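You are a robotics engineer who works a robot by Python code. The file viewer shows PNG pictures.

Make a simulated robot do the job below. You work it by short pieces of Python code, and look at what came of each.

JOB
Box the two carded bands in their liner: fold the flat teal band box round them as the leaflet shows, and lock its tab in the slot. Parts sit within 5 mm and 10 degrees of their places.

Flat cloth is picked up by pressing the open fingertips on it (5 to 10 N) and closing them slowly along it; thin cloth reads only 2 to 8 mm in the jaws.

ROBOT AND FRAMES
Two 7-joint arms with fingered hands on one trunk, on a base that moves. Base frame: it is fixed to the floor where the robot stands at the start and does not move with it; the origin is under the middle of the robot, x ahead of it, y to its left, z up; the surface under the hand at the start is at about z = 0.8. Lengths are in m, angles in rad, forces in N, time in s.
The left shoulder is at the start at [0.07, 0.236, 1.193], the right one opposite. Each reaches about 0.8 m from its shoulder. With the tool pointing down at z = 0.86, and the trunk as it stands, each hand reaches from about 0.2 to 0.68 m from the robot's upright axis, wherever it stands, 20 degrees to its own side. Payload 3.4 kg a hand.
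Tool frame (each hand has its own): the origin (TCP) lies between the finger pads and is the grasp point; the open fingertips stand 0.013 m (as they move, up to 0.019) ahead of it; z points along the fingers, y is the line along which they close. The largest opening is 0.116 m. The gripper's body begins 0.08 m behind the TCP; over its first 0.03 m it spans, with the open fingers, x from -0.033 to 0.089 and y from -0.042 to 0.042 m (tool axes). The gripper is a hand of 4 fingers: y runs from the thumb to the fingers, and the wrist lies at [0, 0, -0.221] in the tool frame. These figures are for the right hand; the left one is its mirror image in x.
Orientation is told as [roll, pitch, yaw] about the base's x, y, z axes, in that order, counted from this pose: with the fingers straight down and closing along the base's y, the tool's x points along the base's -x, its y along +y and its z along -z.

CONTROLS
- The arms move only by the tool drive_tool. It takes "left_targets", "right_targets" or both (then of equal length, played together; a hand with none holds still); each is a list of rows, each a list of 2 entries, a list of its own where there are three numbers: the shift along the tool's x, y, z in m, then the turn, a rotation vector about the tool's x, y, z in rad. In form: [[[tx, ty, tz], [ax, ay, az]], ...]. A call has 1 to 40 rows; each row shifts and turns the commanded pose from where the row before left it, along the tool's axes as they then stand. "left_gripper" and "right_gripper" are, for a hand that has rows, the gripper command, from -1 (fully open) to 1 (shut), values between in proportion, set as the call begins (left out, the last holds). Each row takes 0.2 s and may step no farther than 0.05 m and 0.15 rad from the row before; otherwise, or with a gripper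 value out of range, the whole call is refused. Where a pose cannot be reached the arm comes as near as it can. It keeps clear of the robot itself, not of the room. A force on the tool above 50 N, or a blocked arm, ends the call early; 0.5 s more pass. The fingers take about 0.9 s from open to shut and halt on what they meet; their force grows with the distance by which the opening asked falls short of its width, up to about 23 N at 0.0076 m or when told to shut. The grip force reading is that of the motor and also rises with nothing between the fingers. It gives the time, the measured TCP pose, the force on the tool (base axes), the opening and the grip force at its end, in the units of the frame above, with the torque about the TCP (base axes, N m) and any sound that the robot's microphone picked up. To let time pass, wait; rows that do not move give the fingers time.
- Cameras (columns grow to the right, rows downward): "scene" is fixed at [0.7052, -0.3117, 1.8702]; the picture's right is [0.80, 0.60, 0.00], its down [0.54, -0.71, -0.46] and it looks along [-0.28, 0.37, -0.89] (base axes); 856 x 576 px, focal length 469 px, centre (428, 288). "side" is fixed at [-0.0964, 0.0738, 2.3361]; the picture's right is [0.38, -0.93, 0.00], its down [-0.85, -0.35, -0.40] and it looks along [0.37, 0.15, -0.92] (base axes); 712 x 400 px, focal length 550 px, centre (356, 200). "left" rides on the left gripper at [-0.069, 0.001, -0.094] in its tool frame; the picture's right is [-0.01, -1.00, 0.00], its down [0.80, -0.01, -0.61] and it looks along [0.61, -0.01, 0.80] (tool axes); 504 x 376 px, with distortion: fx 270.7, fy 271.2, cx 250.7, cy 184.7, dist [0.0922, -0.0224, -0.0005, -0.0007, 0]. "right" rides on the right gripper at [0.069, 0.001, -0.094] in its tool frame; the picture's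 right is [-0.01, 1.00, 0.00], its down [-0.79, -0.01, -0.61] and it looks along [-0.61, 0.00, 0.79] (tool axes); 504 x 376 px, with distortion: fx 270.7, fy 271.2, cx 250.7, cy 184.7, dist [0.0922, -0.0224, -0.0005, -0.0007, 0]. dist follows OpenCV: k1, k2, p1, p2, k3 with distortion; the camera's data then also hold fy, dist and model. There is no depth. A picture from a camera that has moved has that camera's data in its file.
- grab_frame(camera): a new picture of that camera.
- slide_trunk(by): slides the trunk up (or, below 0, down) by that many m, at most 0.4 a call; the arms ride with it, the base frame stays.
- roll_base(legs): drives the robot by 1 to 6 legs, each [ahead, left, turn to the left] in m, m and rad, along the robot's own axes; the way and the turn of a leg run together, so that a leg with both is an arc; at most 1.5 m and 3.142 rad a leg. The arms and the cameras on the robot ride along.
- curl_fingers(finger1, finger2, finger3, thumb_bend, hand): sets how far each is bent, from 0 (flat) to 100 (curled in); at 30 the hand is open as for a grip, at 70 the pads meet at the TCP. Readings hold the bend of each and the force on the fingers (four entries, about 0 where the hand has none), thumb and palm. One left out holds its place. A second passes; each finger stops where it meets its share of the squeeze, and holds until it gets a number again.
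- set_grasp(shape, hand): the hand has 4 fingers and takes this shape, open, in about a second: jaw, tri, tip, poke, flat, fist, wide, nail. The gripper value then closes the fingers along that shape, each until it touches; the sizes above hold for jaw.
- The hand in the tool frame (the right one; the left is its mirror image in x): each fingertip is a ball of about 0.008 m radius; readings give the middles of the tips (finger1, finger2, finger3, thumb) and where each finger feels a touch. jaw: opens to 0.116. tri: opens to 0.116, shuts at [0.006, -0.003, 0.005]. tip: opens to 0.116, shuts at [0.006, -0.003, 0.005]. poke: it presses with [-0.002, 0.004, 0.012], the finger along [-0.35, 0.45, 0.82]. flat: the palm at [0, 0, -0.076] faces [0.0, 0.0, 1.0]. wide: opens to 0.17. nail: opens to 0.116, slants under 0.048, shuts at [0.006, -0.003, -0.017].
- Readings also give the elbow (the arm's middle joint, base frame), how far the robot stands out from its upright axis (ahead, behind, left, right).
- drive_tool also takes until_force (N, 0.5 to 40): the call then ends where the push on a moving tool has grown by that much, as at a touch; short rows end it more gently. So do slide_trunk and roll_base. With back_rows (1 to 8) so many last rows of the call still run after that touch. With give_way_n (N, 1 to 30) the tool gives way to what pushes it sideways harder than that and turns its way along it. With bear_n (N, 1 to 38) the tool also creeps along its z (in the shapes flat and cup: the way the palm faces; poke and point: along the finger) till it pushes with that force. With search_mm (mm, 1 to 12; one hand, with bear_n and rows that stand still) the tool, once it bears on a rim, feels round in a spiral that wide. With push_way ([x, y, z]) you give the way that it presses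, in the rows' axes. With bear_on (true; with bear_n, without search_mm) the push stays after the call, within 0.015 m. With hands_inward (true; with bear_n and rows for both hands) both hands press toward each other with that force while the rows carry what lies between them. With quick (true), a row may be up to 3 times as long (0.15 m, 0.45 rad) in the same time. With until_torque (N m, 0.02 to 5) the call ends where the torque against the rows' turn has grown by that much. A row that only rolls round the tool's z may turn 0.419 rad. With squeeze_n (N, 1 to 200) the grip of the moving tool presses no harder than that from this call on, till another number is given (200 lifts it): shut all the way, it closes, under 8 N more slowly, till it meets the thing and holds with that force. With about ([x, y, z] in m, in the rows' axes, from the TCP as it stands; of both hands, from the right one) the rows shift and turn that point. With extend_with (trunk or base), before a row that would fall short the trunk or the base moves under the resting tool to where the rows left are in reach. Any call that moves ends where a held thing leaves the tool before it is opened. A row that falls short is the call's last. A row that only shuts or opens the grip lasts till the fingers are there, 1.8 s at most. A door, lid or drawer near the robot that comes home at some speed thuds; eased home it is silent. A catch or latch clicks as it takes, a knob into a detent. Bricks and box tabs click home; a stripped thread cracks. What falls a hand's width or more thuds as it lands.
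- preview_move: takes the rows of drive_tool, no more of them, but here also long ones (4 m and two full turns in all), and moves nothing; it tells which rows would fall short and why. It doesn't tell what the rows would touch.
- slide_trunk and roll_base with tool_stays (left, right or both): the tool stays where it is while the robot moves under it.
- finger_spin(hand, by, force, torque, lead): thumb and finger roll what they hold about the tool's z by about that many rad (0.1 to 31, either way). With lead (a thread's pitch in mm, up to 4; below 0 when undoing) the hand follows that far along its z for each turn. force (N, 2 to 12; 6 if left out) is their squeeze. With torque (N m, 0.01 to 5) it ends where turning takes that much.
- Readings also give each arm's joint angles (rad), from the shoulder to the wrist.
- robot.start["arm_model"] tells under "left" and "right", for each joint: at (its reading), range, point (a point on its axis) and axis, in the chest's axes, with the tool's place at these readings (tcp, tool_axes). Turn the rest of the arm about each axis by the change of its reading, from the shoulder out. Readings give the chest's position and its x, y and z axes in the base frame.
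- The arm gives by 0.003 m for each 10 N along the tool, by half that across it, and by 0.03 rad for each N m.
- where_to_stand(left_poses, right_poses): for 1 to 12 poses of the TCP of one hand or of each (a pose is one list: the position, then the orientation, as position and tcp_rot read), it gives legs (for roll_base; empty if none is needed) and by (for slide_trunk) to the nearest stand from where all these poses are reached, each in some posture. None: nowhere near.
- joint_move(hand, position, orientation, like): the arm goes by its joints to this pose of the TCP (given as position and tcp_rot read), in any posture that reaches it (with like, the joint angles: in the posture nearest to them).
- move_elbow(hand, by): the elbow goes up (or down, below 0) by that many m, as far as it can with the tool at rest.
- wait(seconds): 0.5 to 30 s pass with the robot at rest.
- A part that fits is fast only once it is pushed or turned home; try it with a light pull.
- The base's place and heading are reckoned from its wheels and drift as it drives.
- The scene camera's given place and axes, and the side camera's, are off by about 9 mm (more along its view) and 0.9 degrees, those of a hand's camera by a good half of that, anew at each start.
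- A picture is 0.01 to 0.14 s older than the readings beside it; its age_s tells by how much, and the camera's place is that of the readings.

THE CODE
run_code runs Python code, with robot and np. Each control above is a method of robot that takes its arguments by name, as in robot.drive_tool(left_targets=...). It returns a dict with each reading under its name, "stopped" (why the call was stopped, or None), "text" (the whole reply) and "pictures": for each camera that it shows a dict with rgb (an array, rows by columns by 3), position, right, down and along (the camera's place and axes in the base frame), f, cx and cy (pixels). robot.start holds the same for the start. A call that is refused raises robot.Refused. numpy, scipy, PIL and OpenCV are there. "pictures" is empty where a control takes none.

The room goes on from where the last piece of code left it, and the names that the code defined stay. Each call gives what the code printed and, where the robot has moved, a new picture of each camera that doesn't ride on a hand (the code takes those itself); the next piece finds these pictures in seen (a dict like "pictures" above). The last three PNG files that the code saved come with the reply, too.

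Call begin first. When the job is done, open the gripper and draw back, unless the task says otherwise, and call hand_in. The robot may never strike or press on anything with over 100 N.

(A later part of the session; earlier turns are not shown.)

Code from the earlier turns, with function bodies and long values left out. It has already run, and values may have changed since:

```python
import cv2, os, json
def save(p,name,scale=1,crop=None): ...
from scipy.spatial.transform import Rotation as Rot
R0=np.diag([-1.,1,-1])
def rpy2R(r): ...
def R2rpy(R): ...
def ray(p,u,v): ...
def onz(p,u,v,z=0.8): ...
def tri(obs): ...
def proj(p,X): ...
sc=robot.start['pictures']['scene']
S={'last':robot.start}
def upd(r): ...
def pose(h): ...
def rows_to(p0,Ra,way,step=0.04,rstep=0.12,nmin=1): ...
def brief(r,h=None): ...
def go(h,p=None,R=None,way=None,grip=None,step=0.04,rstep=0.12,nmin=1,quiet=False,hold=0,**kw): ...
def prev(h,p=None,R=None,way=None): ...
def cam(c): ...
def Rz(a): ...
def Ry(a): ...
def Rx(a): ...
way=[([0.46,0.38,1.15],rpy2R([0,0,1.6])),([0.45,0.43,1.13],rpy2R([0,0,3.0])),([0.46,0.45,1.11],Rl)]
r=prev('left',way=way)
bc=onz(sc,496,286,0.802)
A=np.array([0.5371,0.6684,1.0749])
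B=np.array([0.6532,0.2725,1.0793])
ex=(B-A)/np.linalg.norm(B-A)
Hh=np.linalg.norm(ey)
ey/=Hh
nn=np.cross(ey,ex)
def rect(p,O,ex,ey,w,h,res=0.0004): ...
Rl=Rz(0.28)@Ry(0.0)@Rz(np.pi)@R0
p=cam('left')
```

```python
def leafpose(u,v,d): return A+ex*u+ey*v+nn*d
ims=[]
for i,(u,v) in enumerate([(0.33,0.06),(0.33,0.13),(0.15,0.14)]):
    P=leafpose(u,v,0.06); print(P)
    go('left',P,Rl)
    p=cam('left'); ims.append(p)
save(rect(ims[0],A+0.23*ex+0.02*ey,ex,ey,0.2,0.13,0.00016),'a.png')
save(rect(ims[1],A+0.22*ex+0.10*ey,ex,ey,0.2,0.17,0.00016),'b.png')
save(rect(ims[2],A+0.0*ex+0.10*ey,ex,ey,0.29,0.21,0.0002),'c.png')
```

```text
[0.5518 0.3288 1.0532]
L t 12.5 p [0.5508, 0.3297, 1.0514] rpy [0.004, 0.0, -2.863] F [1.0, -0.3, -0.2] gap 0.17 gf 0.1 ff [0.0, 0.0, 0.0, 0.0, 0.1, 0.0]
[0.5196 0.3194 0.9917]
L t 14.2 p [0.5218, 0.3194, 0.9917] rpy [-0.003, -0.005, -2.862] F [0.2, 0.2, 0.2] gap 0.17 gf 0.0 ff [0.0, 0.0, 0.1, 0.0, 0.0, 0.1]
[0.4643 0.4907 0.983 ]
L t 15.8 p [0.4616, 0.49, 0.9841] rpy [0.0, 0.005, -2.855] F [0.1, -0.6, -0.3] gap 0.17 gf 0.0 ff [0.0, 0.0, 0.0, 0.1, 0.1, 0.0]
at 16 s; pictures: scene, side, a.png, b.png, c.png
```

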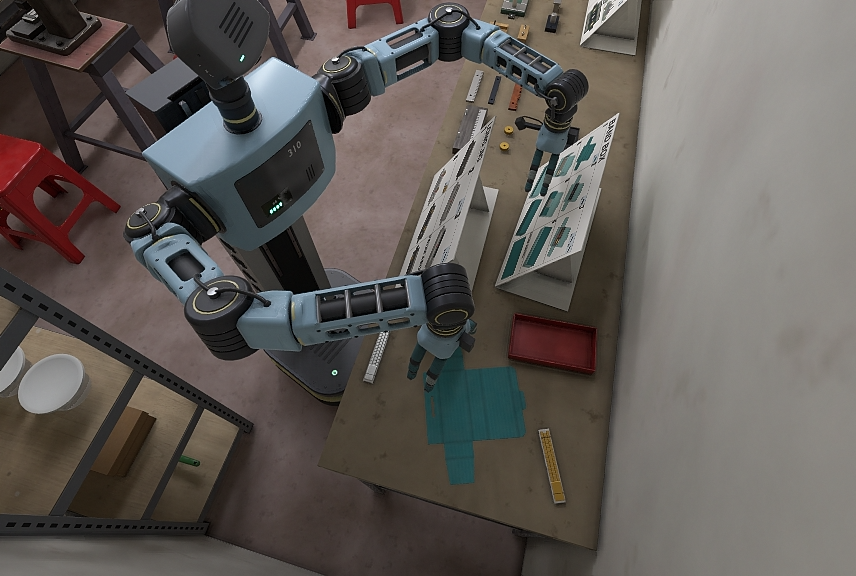

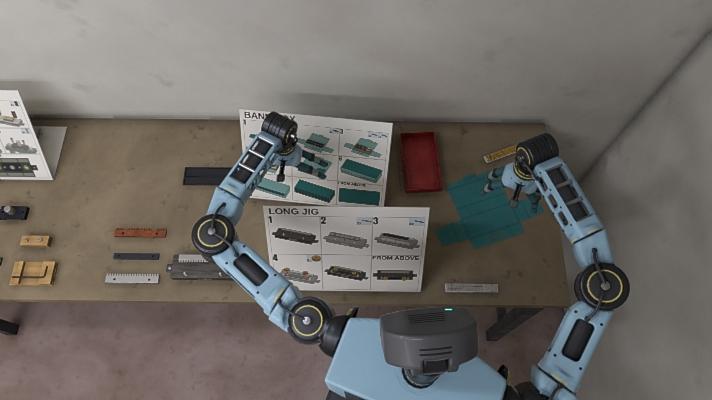

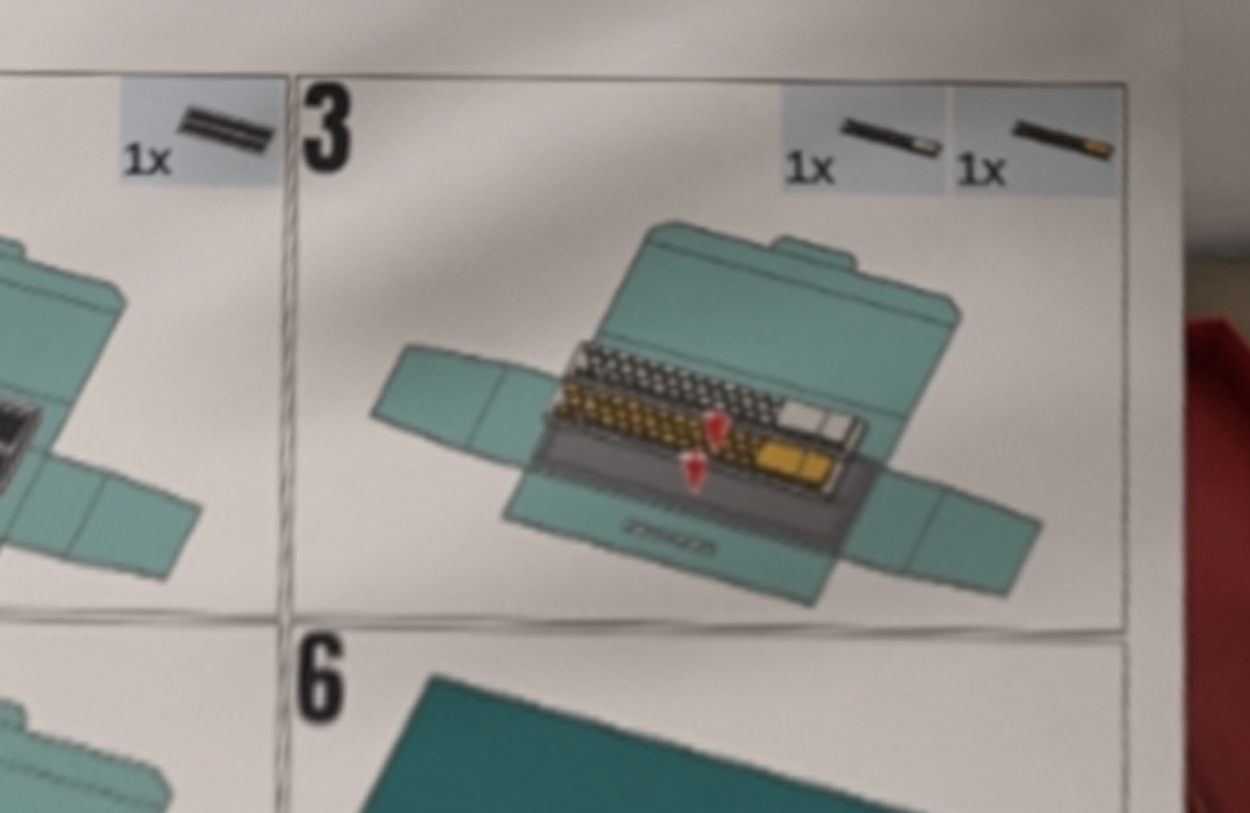

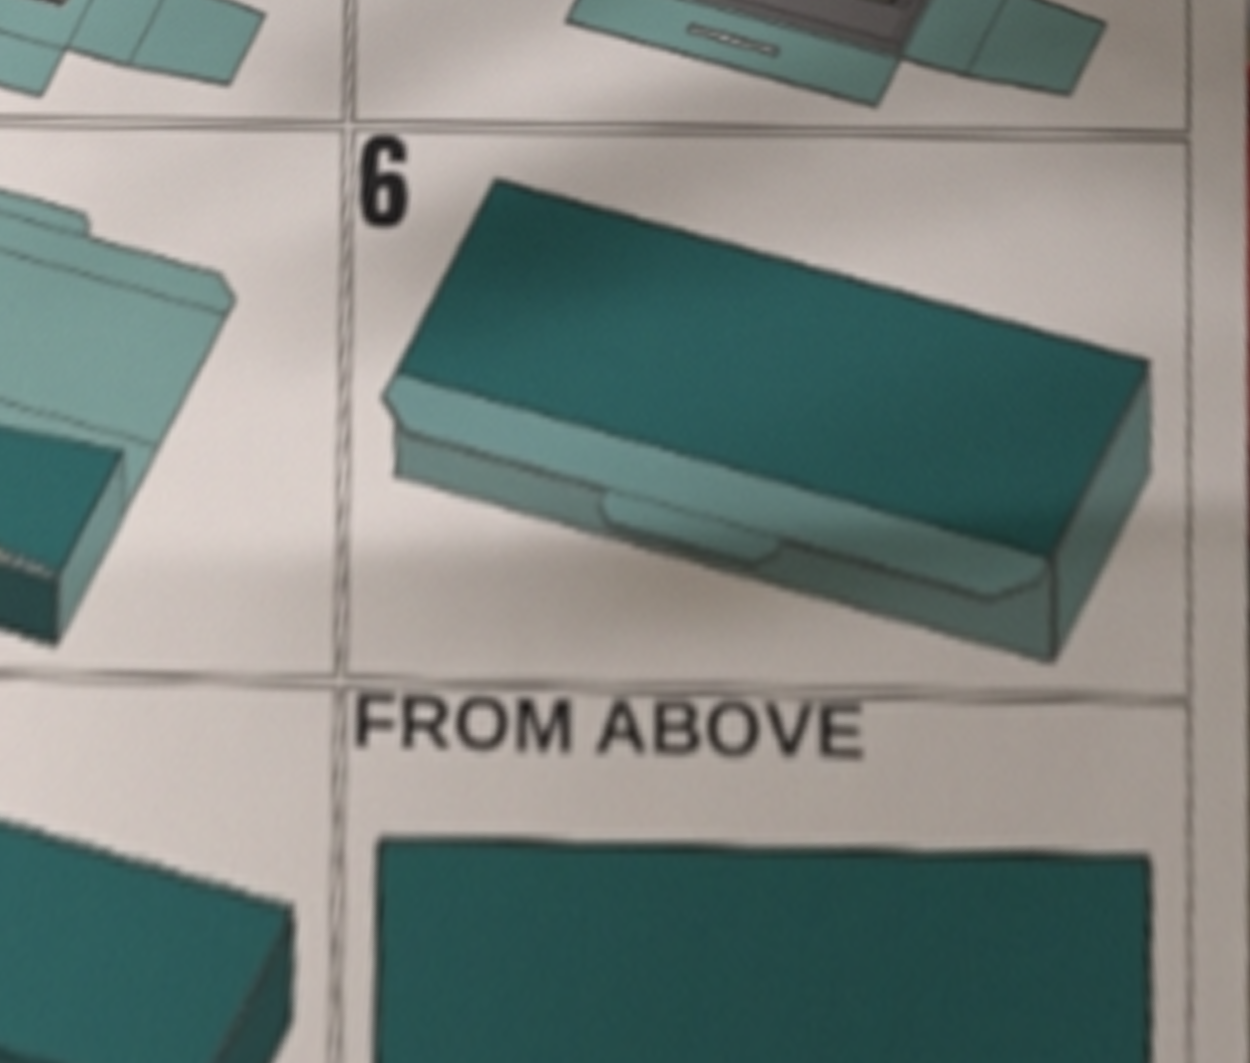

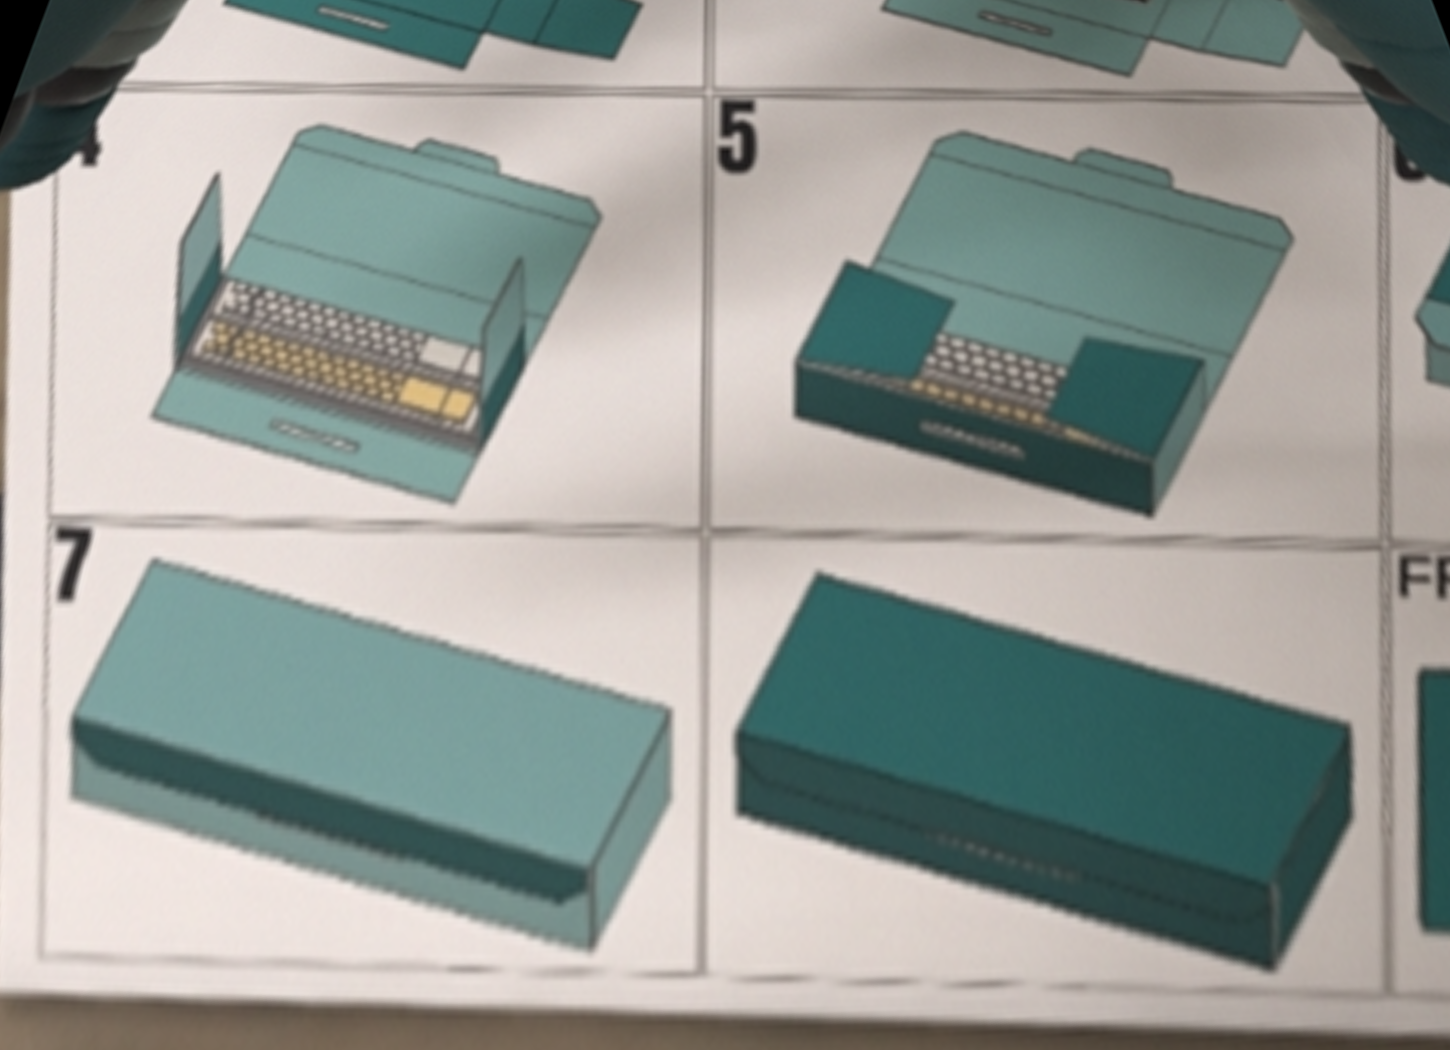

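```python
go('left',[0.45,0.47,1.14],Rl)
upd(robot.set_grasp(shape='wide',hand='right'))
Rr=Rz(0.7)@Ry(0.45)@R0
P=np.array([0.56,-0.10,0.97])
r=prev('right',P,Rr)
```

```text
L t 17.4 p [0.4495, 0.4716, 1.1413] rpy [0.004, -0.001, -2.863] F [0.9, -0.5, -0.6] gap 0.17 gf 0.2 ff [0.0, 0.0, 0.0, 0.0, 0.0, 0.0]
right hand would fall short: row 3 (row 3: the arm is stretched; short by 0.027 m and 0.192 rad; no clear posture reaches the last pose from here; it does with the base 0.1 m ahead and 0.0 to the left; it does with the tool turned by [0.332, -0.401, 0.0] rad about the base axes; with extend_with the robot looks for a place from which the rows are in reach)
right fingertips at the last pose, as now bent (base frame): [[0.49, -0.037, 0.99], [0.516, -0.015, 0.973], [0.637, -0.159, 0.973], [0.612, -0.181, 0.991]]
at 18 s; pictures: scene, side
```

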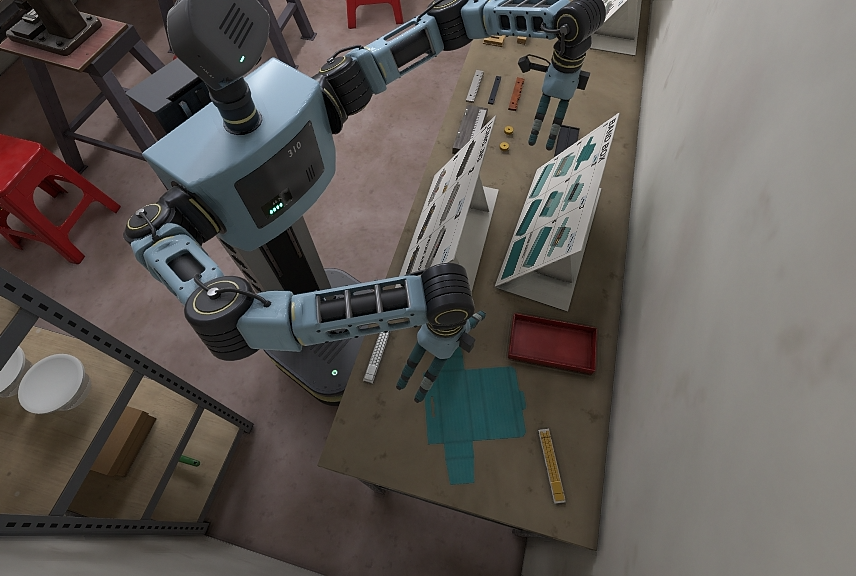

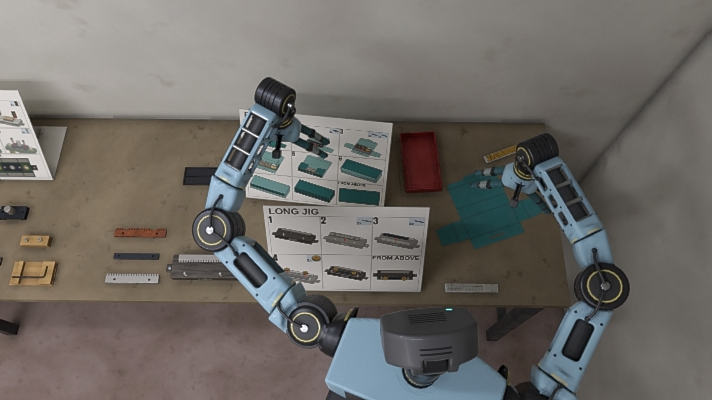

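```python
Rr=Rz(0.7)@R0
P=np.array([0.55,-0.12,0.93])
r=prev('right',P,Rr)
go('right',P,Rr)
pb1=cam('right'); save(pb1,'a.png',2.5)
def top(p,c,ang,w,h,z=0.8,res=0.0004):
    # image up = direction ang
    f=np.array([np.cos(ang),np.sin(ang),0]); rt=np.array([np.sin(ang),-np.cos(ang),0])
    O=np.array([c[0],c[1],z])+f*h/2-rt*w/2
    return rect(p,O,rt,-f,w,h,res)
save(top(pb1,(0.63,-0.06),0.7,0.44,0.36,res=0.00035),'b.png')
```

```text
every row is in reach
right fingertips at the last pose, as now bent (base frame): [[0.474, -0.062, 0.943], [0.503, -0.037, 0.943], [0.624, -0.181, 0.943], [0.596, -0.206, 0.944]]
R t 20.1 p [0.55, -0.1209, 0.9287] rpy [-0.002, 0.002, 0.702] F [0.1, 0.1, -1.2] gap 0.1699 gf 0.0 ff [0.0, 0.1, 0.0, 0.0, 0.1, 0.1]
at 20 s; pictures: scene, side, a.png, b.png
```

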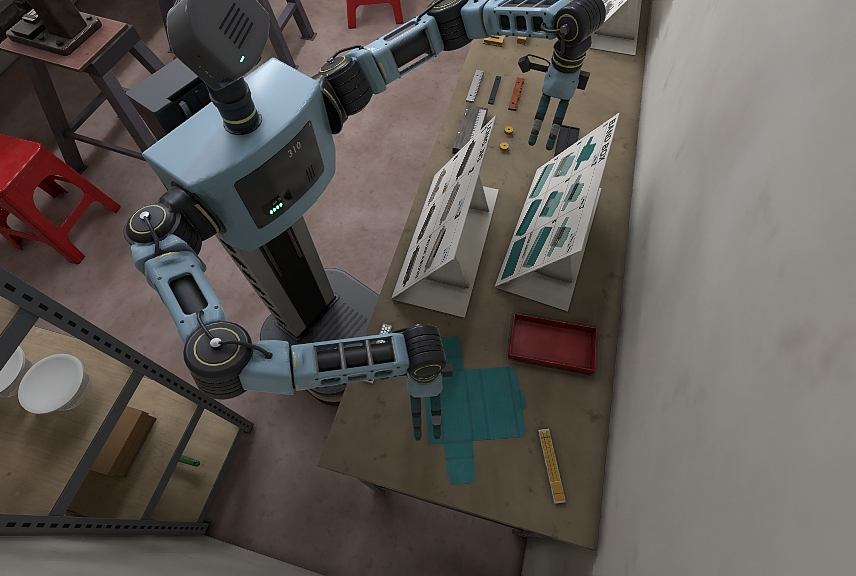

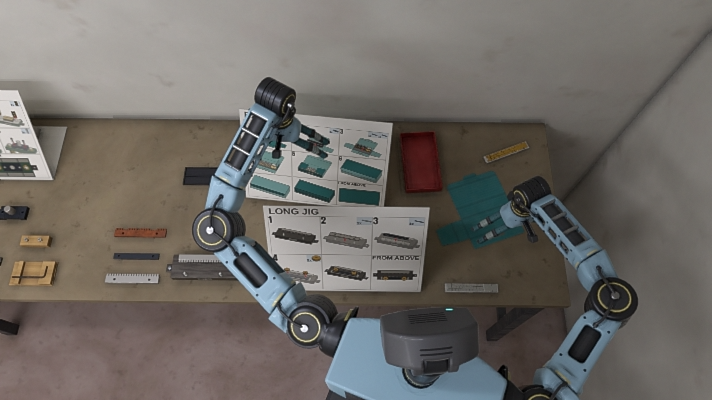

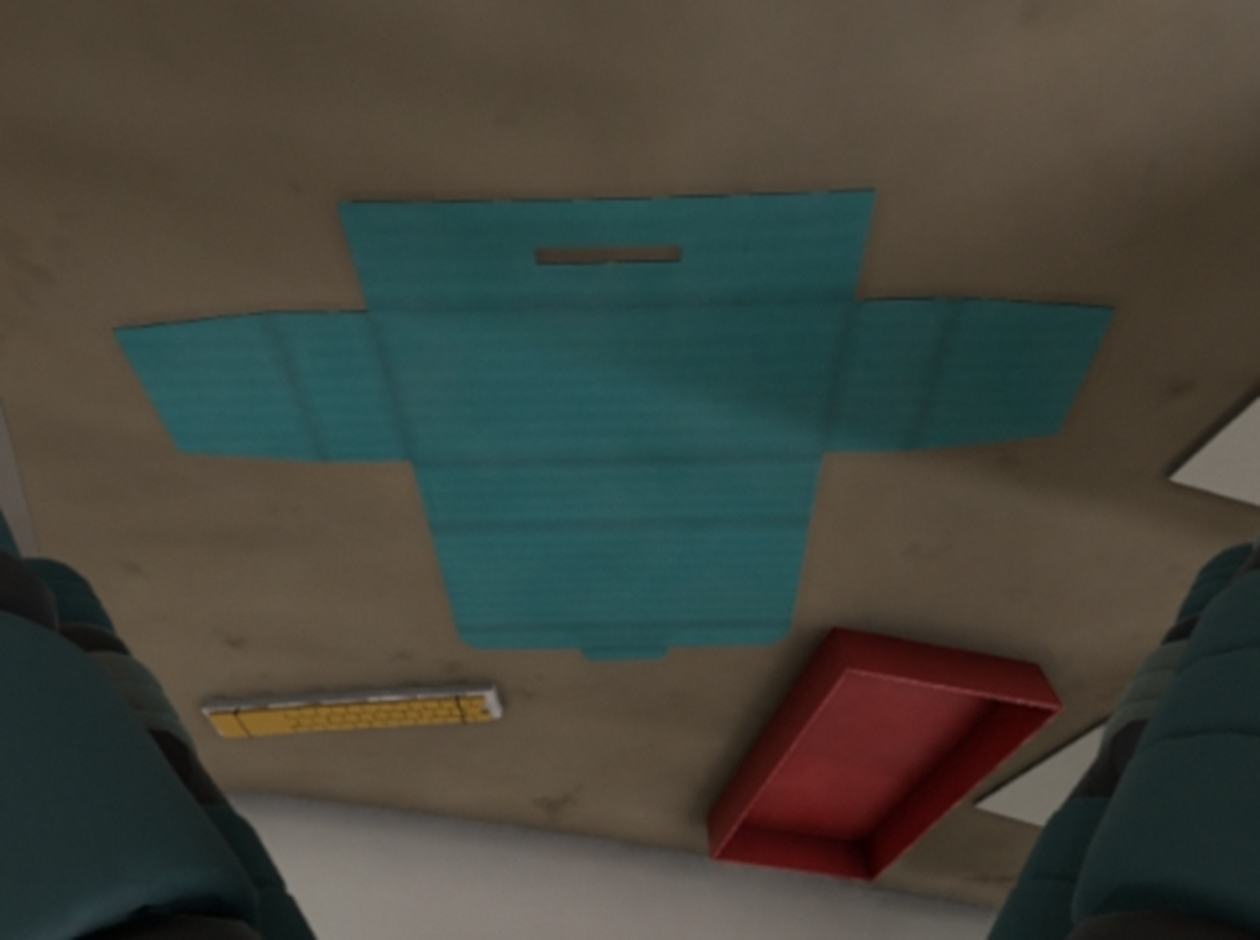

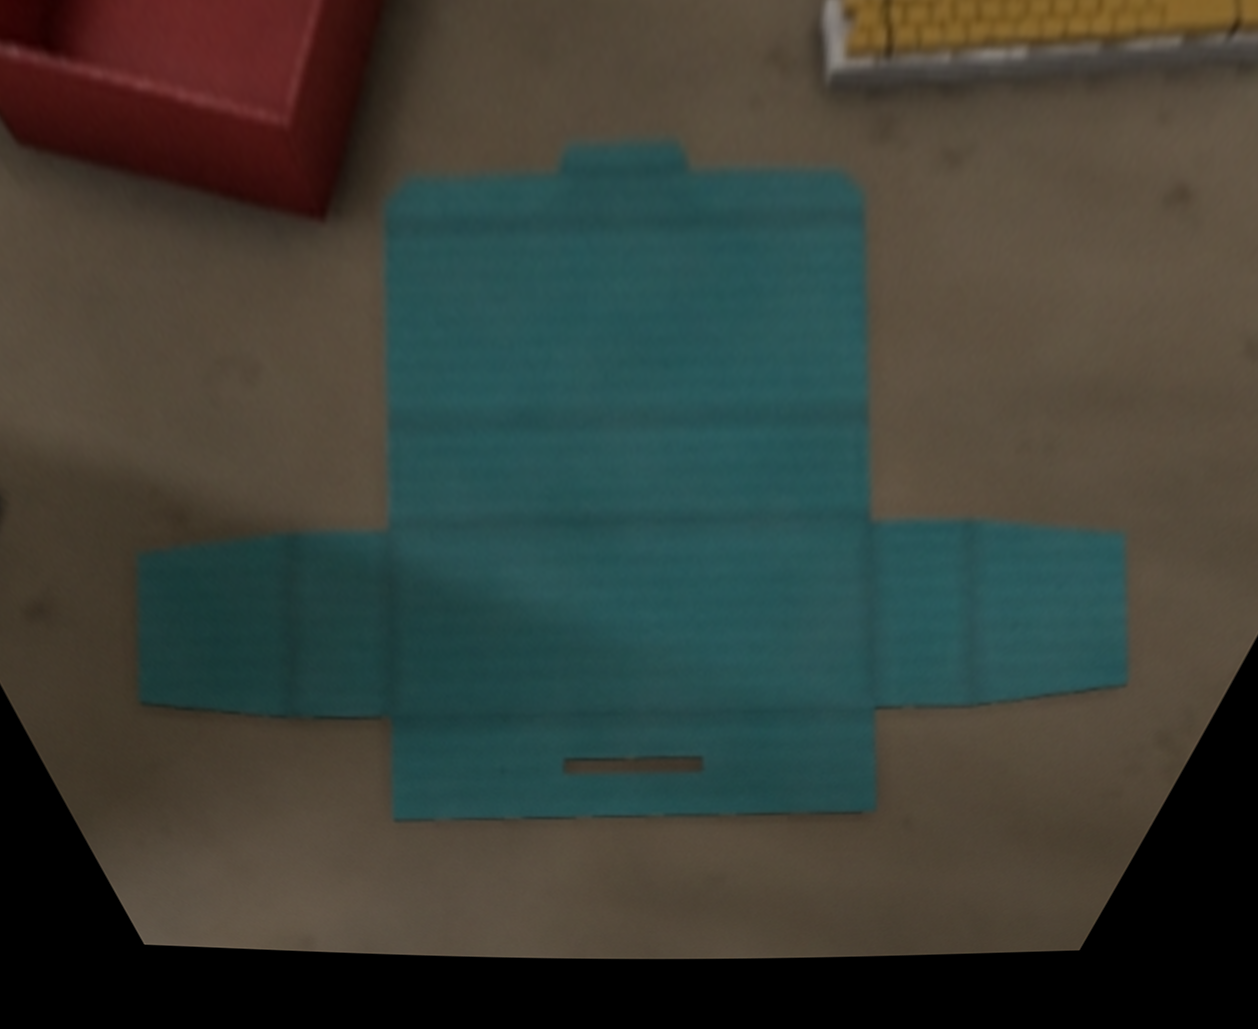

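```python
sc2=seen['scene']; sd2=seen['side']
TA=np.arctan2(0.372,0.928); tf=np.array([np.cos(TA),np.sin(TA),0]); tl=np.array([-np.sin(TA),np.cos(TA),0])
def T(p): return np.array([p@tf,p@tl,p[2]]).round(3)
for n,(u,v,z) in dict(rackfoot=(248,430,0),rackfoot2=(208,530,0),basefront=(378,295,0.25),baseR=(335,402,0.2),baseL=(262,325,0.2),stool=(78,262,0),stool2=(120,208,0),tableg=(375,488,0.4),jigBR=(391,298,0.8),jigBRback=(466,317,0.8),jigBLback=(497,190,0.8),bbBR=(496,286,0.8),bbBRback=(569,310,0.8),trayFR=(508,358,0.83),trayBR=(595,373,0.83),wallR=(300,555,0),tabFR=(319,465,0.8),tabBR=(596,548,0.8),tabF=(487,0,0.8)).items():
    P=onz(sc2,u,v,z); print(n,P,T(P))
P=tri([(sc2,455,261),(sd2,431,208)]);print('jigTR',P,T(P))
P=tri([(sc2,495,116),(sd2,263,206)]);print('jigTL',P,T(P))
print('blank',T(np.array([0.615,-0.075,0.8])),'liner',T(np.array([0.425,0.7786,0.8])),'gold',T(np.array([0.84,-0.045,0.8])),'silver',T(np.array([0.39,-0.088,0.8])))
save(sc2,'a.png',2.5,(130,200,630,576))
```

```text
rackfoot [-0.0654 -0.4519 -0.    ] [-0.229 -0.395 -0.   ]
rackfoot2 [ 0.0787 -0.7757  0.    ] [-0.216 -0.749  0.   ]
basefront [0.0597 0.221  0.25  ] [0.138 0.183 0.25 ]
baseR [ 0.1919 -0.1827  0.2   ] [ 0.11  -0.241  0.2  ]
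baseL [-0.2338 -0.132   0.2   ] [-0.266 -0.036  0.2  ]
stool [-1.2577 -0.404  -0.    ] [-1.318  0.093 -0.   ]
stool2 [-1.3644 -0.0965  0.    ] [-1.302  0.418  0.   ]
tableg [ 0.514 -0.313  0.4  ] [ 0.361 -0.482  0.4  ]
jigBR [0.3107 0.0536 0.8   ] [ 0.308 -0.066  0.8  ]
jigBRback [0.4932 0.1255 0.8   ] [ 0.504 -0.067  0.8  ]
jigBLback [0.3347 0.5081 0.8   ] [0.5   0.347 0.8  ]
bbBR [0.5048 0.2438 0.8   ] [0.559 0.038 0.8  ]
bbBRback [0.6885 0.2974 0.8   ] [0.75 0.02 0.8 ]
trayFR [0.6365 0.0868 0.83  ] [ 0.623 -0.156  0.83 ]
trayBR [0.8144 0.1765 0.83  ] [ 0.822 -0.139  0.83 ]
wallR [ 0.3929 -0.6345  0.    ] [ 0.129 -0.735  0.   ]
tabFR [ 0.4406 -0.3504  0.8   ] [ 0.279 -0.489  0.8  ]
tabBR [ 0.9892 -0.1311  0.8   ] [ 0.869 -0.49   0.8  ]
tabF [-0.1955  1.2486  0.8   ] [0.283 1.232 0.8  ]
jigTR [0.4611 0.099  1.0748] [ 0.465 -0.08   1.075]
jigTL [0.3059 0.485  1.0748] [0.464 0.336 1.075]
blank [ 0.543 -0.298  0.8  ] liner [0.684 0.565 0.8  ] gold [ 0.763 -0.354  0.8  ] silver [ 0.329 -0.227  0.8  ]
at 20 s; pictures: a.png
```

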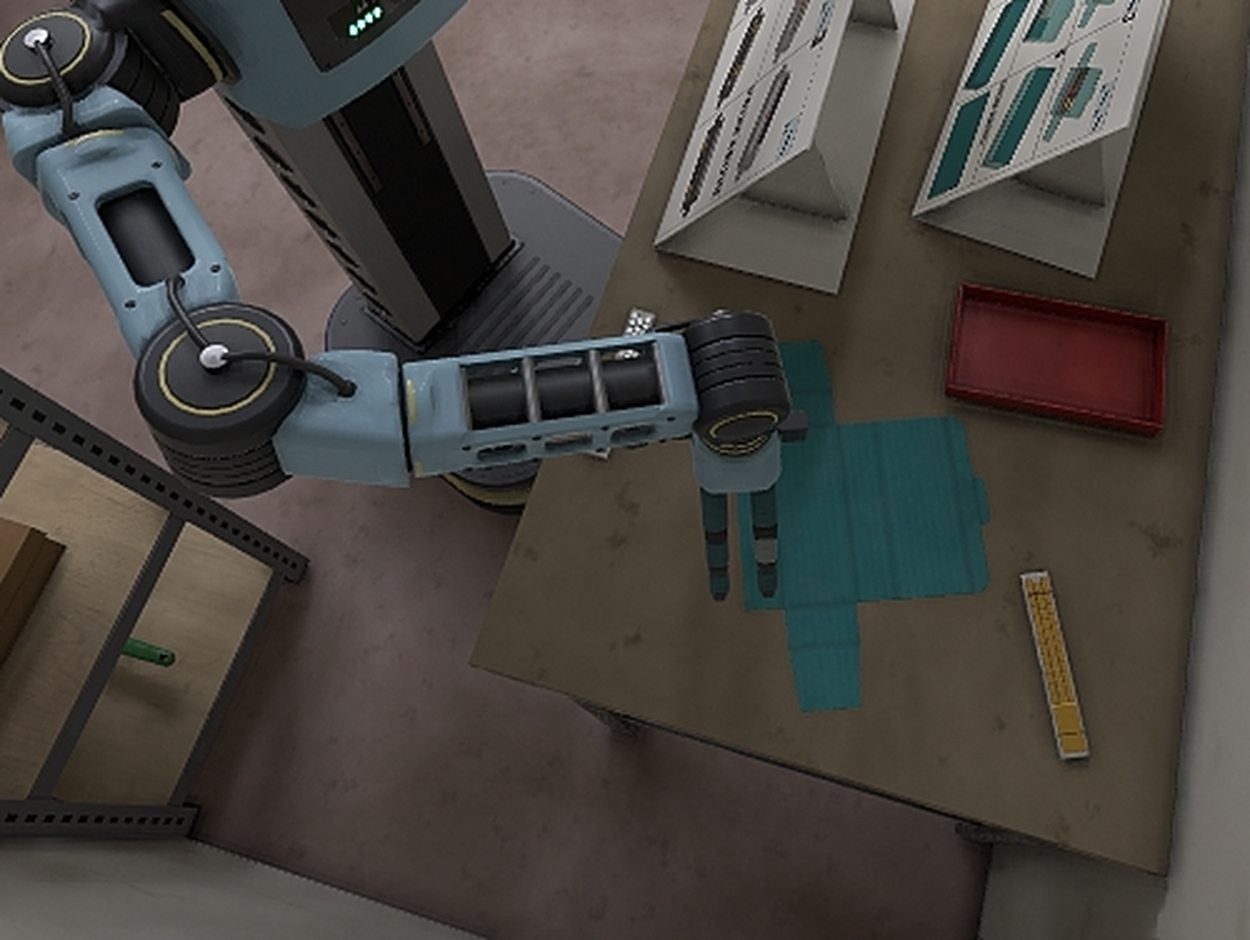

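```python
def W(f,l,z): return f*tf+l*tl+np.array([0,0,z])
go('right',way=[([0.53,-0.15,1.02],Rz(0.5)@R0),([0.45,-0.25,1.10],Rz(0.2)@R0)])
go('left',[0.44,0.40,1.14],Rz(1.57)@R0)
upd(robot.set_grasp(shape='jaw',hand='right'))
r=upd(robot.slide_trunk(by=0.08)); brief(r)
def base(): return np.array(S['last']['robot x, y, heading'])
def roll_to(f,l,head,**kw):
    x,y,h=base(); P=W(f,l,0); d=P[:2]-[x,y]; dh=head-h
    legs=[]
    c,s=np.cos(h),np.sin(h)
    if abs(dh)>0.003: legs.append([0,0,float(dh)]); c,s=np.cos(head),np.sin(head)
    if np.linalg.norm(d)>0.002: legs.append([float(c*d[0]+s*d[1]),float(-s*d[0]+c*d[1]),0])
    r=upd(robot.roll_base(legs=legs,**kw)); brief(r); b=base(); print('base',b,T(np.array([b[0],b[1],0]))); return r
roll_to(0.07,0.28,TA)
```

```text
R t 23.0 p [0.4488, -0.2519, 1.0997] rpy [-0.001, -0.005, 0.198] F [-0.7, 0.6, 0.2] gap 0.1699 gf 0.2 ff [0.1, 0.1, 0.1, 0.1, 0.0, 0.0]
L t 26.6 p [0.4409, 0.3987, 1.1393] rpy [0.003, -0.009, 1.572] F [0.7, 0.1, 0.4] gap 0.17 gf 0.1 ff [0.0, 0.0, 0.0, 0.0, 0.0, 0.0]
L t 29.2 p [0.4429, 0.3986, 1.2189] rpy [0.004, -0.007, 1.575] F [0.0, -0.7, 0.2] gap 0.17 gf 0.2 ff [0.0, 0.1, 0.0, 0.1, 0.0, 0.0]
R t 29.2 p [0.4489, -0.2513, 1.179] rpy [-0.001, -0.005, 0.198] F [-0.2, -0.4, 0.3] gap 0.1153 gf 0.1 ff [0.0, 0.0, 0.0, 0.0, 0.0, 0.0]
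L t 32.9 p [0.221, 0.8223, 1.2178] rpy [0.001, -0.002, 1.957] F [0.8, 0.0, -0.4] gap 0.17 gf 0.1 ff [0.0, 0.1, 0.1, 0.0, 0.0, 0.0]
R t 32.9 p [0.471, 0.2206, 1.1799] rpy [0.004, 0.0, 0.581] F [0.5, 0.5, -0.1] gap 0.1153 gf 0.0 ff [0.0, 0.0, 0.0, 0.0, 0.0, 0.0]
base [-0.0348  0.2887  0.383 ] [0.075 0.281 0.   ]
at 33 s; pictures: scene, side
```

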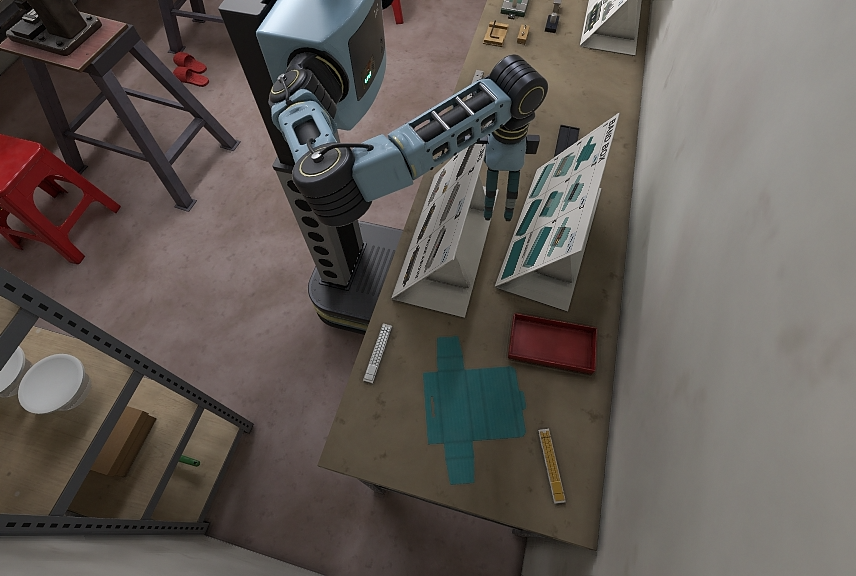

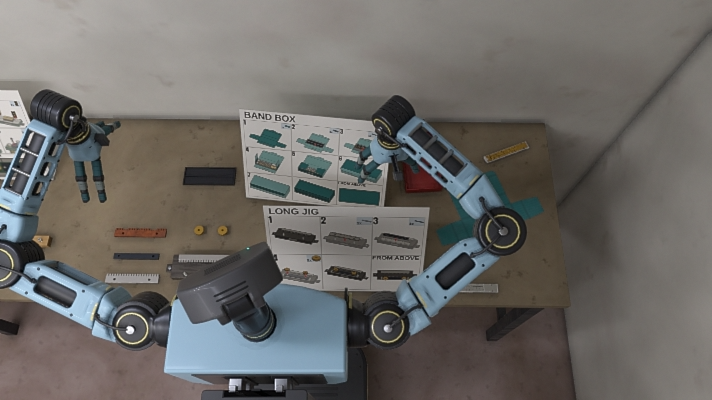

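```python
roll_to(0.14,0.30,TA)
Rl=Rz(TA+np.pi/2)@R0
P=W(0.684,0.64,0.93)
r=prev('left',P,Rl)
r=prev('left',W(0.684,0.565,0.81),Rl)
go('left',P,Rl)
pl1=cam('left'); save(pl1,'a.png',2.5)
save(top(pl1,W(0.684,0.565,0),TA,0.24,0.16,res=0.0002),'b.png')
```

```text
L t 34.9 p [0.2746, 0.8617, 1.2188] rpy [-0.001, -0.004, 1.957] F [0.9, 0.5, -0.2] gap 0.17 gf 0.0 ff [0.1, 0.0, 0.0, 0.1, 0.0, 0.1]
R t 34.9 p [0.5234, 0.2617, 1.1803] rpy [0.006, -0.001, 0.581] F [0.0, -0.5, 0.1] gap 0.1153 gf 0.1 ff [0.0, 0.0, 0.0, 0.0, 0.0, 0.0]
base [0.0112 0.3306 0.384 ] [0.133 0.303 0.   ]
every row is in reach
left fingertips at the last pose, as now bent (base frame): [[0.301, 0.833, 0.944], [0.315, 0.797, 0.944], [0.49, 0.867, 0.944], [0.475, 0.903, 0.944]]
every row is in reach
left fingertips at the last pose, as now bent (base frame): [[0.329, 0.763, 0.824], [0.343, 0.728, 0.824], [0.517, 0.798, 0.824], [0.503, 0.833, 0.824]]
L t 37.3 p [0.3945, 0.8482, 0.9304] rpy [0.004, 0.001, 1.947] F [-0.1, 0.7, -1.1] gap 0.17 gf 0.0 ff [0.0, 0.0, 0.0, 0.1, 0.1, 0.1]
at 37 s; pictures: scene, side, a.png, b.png
```

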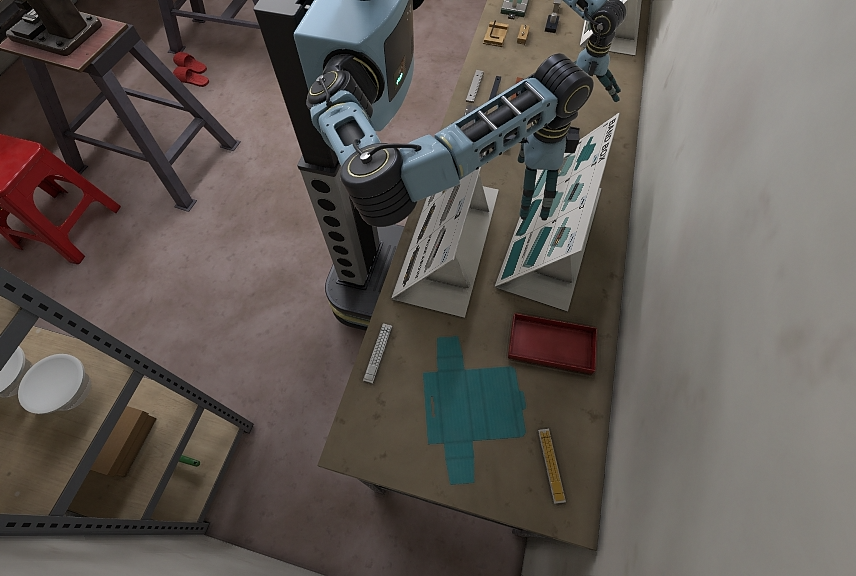

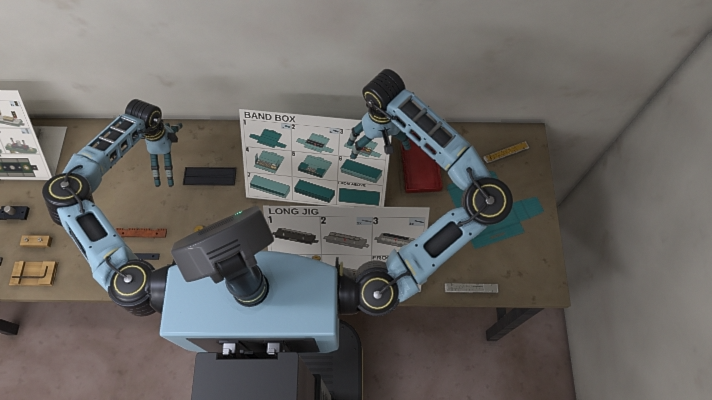

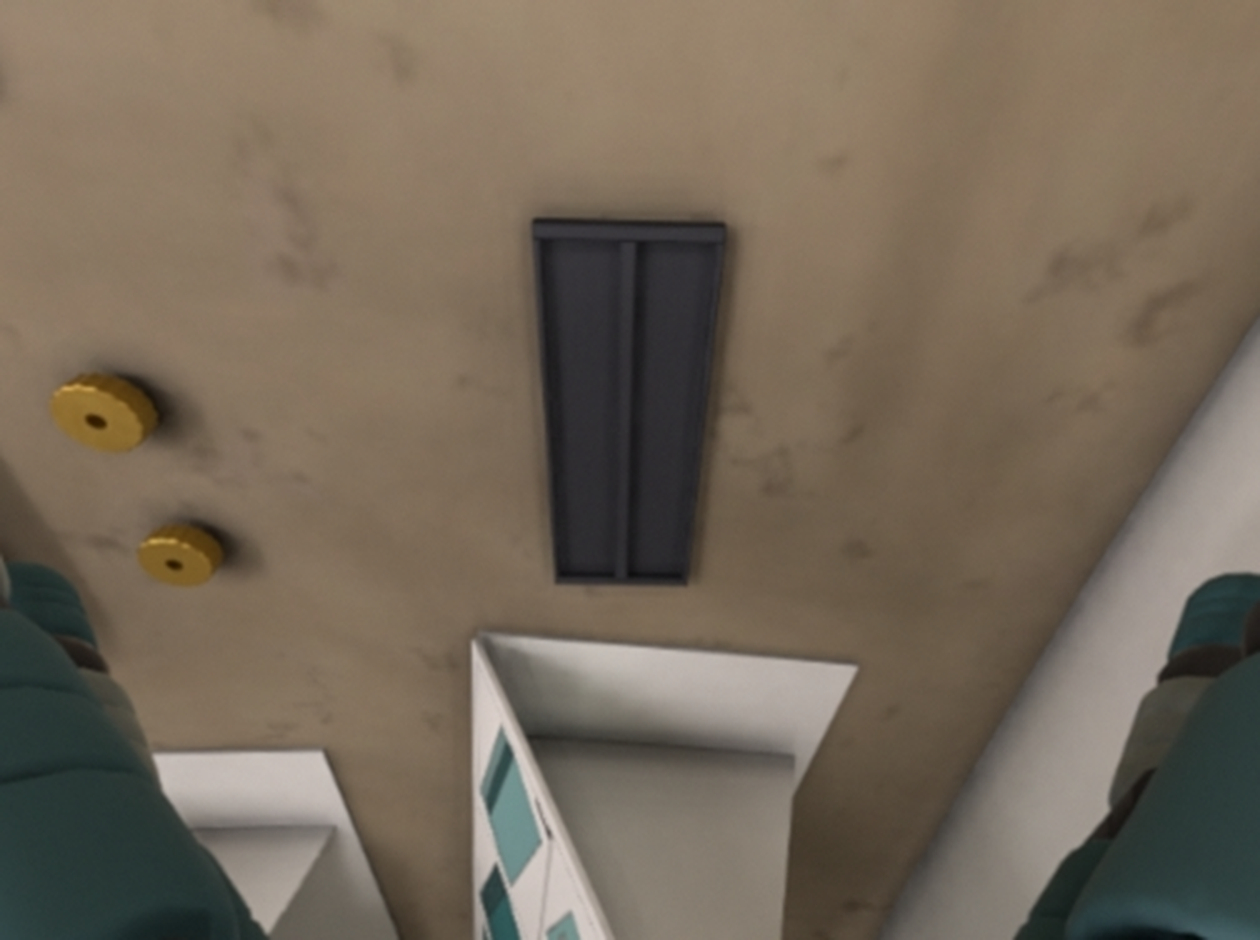

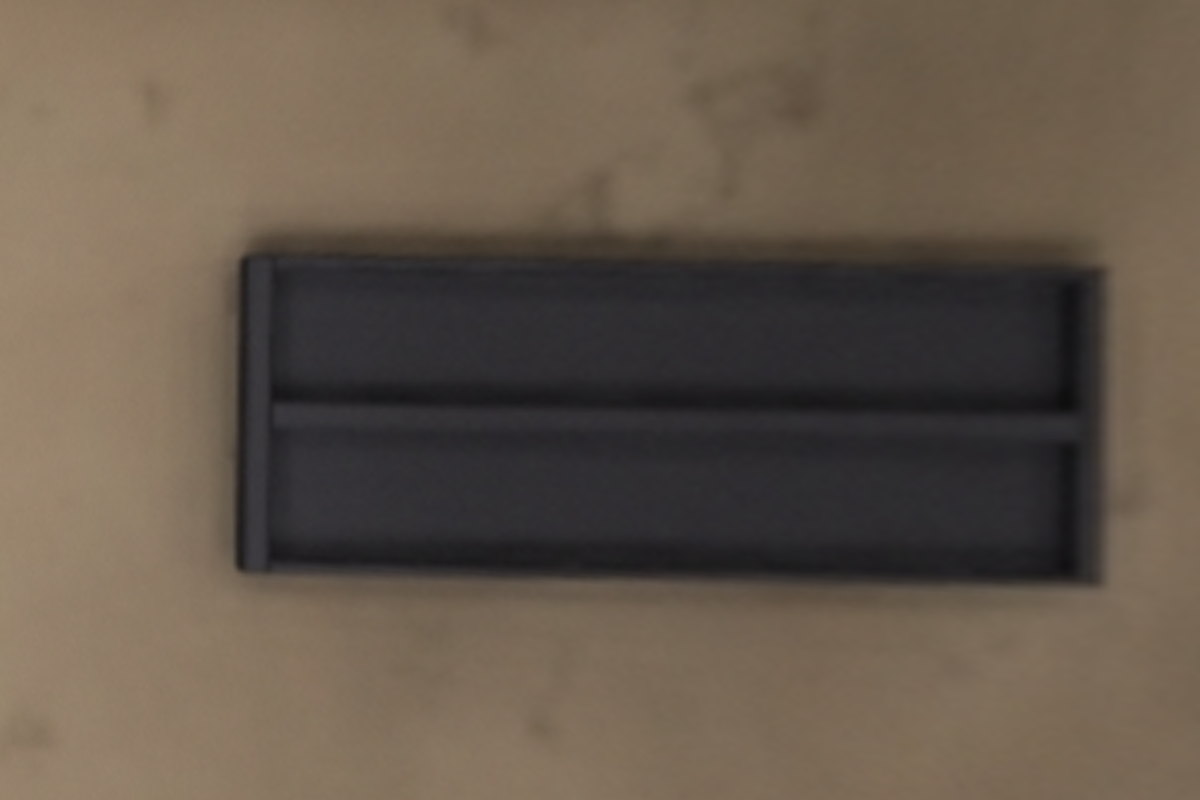

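```python
Z=[[[0,0,0],[0,0,0]]]
def grip(h,g,n=1,**kw):
    return upd(robot.drive_tool(**{h+'_targets':Z*n,h+'_gripper':g},**kw))
tab={}
imgs=[]
for shp in ['jaw','nail']:
    upd(robot.set_grasp(shape=shp,hand='left'))
    for g in [-1,-0.5,-0.2,0,0.2,0.4,0.6,0.8,0.95]:
        r=grip('left',g)
        tab[shp,g]=(r['left_finger_gap'],r['left_fingertips'],r['left_bend'])
        print(shp,g,r['t'],r['left_finger_gap'],r['left_fingertips'],r['left_bend'])
        if (shp,g) in [('jaw',0),('nail',0.2),('nail',0.6),('nail',0.95)]: imgs.append(cam('left')['rgb'])
save(np.vstack([np.hstack(imgs[:2]),np.hstack(imgs[2:])]),'a.png',1.5)
```

```text
jaw -1 38.6 0.1156 [[-0.0189, 0.0656, 0.0047], [0.0187, 0.0657, 0.0052], [0.0182, -0.066, 0.0051], [-0.0188, -0.0655, 0.0053]] [30.0, 30.0, 30.0, 30.0]
jaw -0.5 39.9 0.0882 [[-0.0193, 0.0497, 0.005], [0.0189, 0.0514, 0.0053], [0.0191, -0.0509, 0.0048], [-0.0197, -0.0511, 0.0045]] [41.0, 41.0, 40.0, 40.0]
jaw -0.2 41.5 0.0698 [[-0.0191, 0.0417, 0.0049], [0.0196, 0.042, 0.005], [0.0187, -0.0425, 0.0048], [-0.019, -0.0416, 0.0054]] [46.0, 47.0, 46.0, 46.0]
jaw 0 42.7 0.0575 [[-0.0193, 0.036, 0.0054], [0.0186, 0.0357, 0.0054], [0.0186, -0.0362, 0.0045], [-0.0183, -0.0368, 0.0039]] [50.0, 50.0, 51.0, 50.0]
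jaw 0.2 43.7 0.0463 [[-0.0186, 0.0309, 0.0056], [0.0197, 0.0308, 0.0048], [0.019, -0.0304, 0.0058], [-0.019, -0.0306, 0.0047]] [54.0, 54.0, 54.0, 54.0]
jaw 0.4 44.8 0.0344 [[-0.0193, 0.0257, 0.0051], [0.0188, 0.0245, 0.005], [0.0185, -0.0259, 0.0049], [-0.0189, -0.026, 0.0047]] [58.0, 58.0, 58.0, 58.0]
jaw 0.6 46.0 0.0227 [[-0.0193, 0.0194, 0.0052], [0.0191, 0.0188, 0.0059], [0.0188, -0.0195, 0.0052], [-0.019, -0.0186, 0.0041]] [62.0, 62.0, 62.0, 62.0]
jaw 0.8 47.1 0.01 [[-0.019, 0.0105, 0.0041], [0.0188, 0.0114, 0.0045], [0.0188, -0.0098, 0.0043], [-0.0198, -0.0115, 0.0042]] [69.0, 69.0, 69.0, 66.0]
jaw 0.95 48.4 0.0049 [[-0.0184, 0.0046, 0.0019], [0.0187, 0.0054, 0.0036], [0.0181, -0.0062, 0.0038], [-0.0183, -0.0079, 0.0036]] [72.0, 71.0, 71.0, 68.0]
nail -1 49.6 0.1152 [[-0.0192, 0.0656, 0.0045], [0.0191, 0.0663, 0.0048], [0.0196, -0.0662, 0.0052], [-0.0189, -0.0659, 0.0053]] [30.0, 30.0, 30.0, 31.0]
nail -0.5 50.8 0.0869 [[-0.0192, 0.0513, 0.0047], [0.0184, 0.0514, 0.0048], [0.0196, -0.0515, 0.0051], [-0.0178, -0.0515, 0.0046]] [40.0, 41.0, 41.0, 40.0]
nail -0.2 51.9 0.0698 [[-0.0187, 0.0399, 0.0036], [0.0191, 0.04, 0.0031], [0.0192, -0.0381, 0.0025], [-0.0195, -0.0411, 0.0034]] [48.0, 48.0, 49.0, 48.0]
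nail 0 53.2 0.0578 [[-0.0192, 0.0351, -0.0078], [0.0193, 0.0348, -0.0079], [0.0189, -0.0334, -0.0073], [-0.0187, -0.0355, -0.0077]] [53.0, 53.0, 53.0, 48.0]
nail 0.2 54.5 0.0461 [[-0.0184, 0.0266, -0.0133], [0.0194, 0.0271, -0.0141], [0.0197, -0.0271, -0.0142], [-0.0185, -0.028, -0.0143]] [59.0, 59.0, 60.0, 48.0]
nail 0.4 55.6 0.0348 [[-0.0186, 0.0253, -0.0169], [0.0186, 0.024, -0.0172], [0.0193, -0.0256, -0.0177], [-0.0192, -0.0254, -0.017]] [62.0, 62.0, 62.0, 48.0]
nail 0.6 56.3 0.0239 [[-0.0189, 0.0204, -0.018], [0.0187, 0.0189, -0.0182], [0.0194, -0.0195, -0.0178], [-0.0186, -0.0206, -0.0186]] [67.0, 67.0, 67.0, 48.0]
nail 0.8 57.3 0.0115 [[-0.0195, 0.0135, -0.0181], [0.0189, 0.0136, -0.0186], [0.0183, -0.0126, -0.0181], [-0.0194, -0.014, -0.018]] [72.0, 72.0, 72.0, 48.0]
nail 0.95 58.6 0.002 [[-0.0188, 0.0103, -0.0176], [0.0191, 0.0088, -0.0181], [0.0195, -0.0092, -0.0178], [-0.019, -0.0094, -0.0173]] [75.0, 75.0, 75.0, 51.0]
at 59 s; pictures: scene, side, a.png
```

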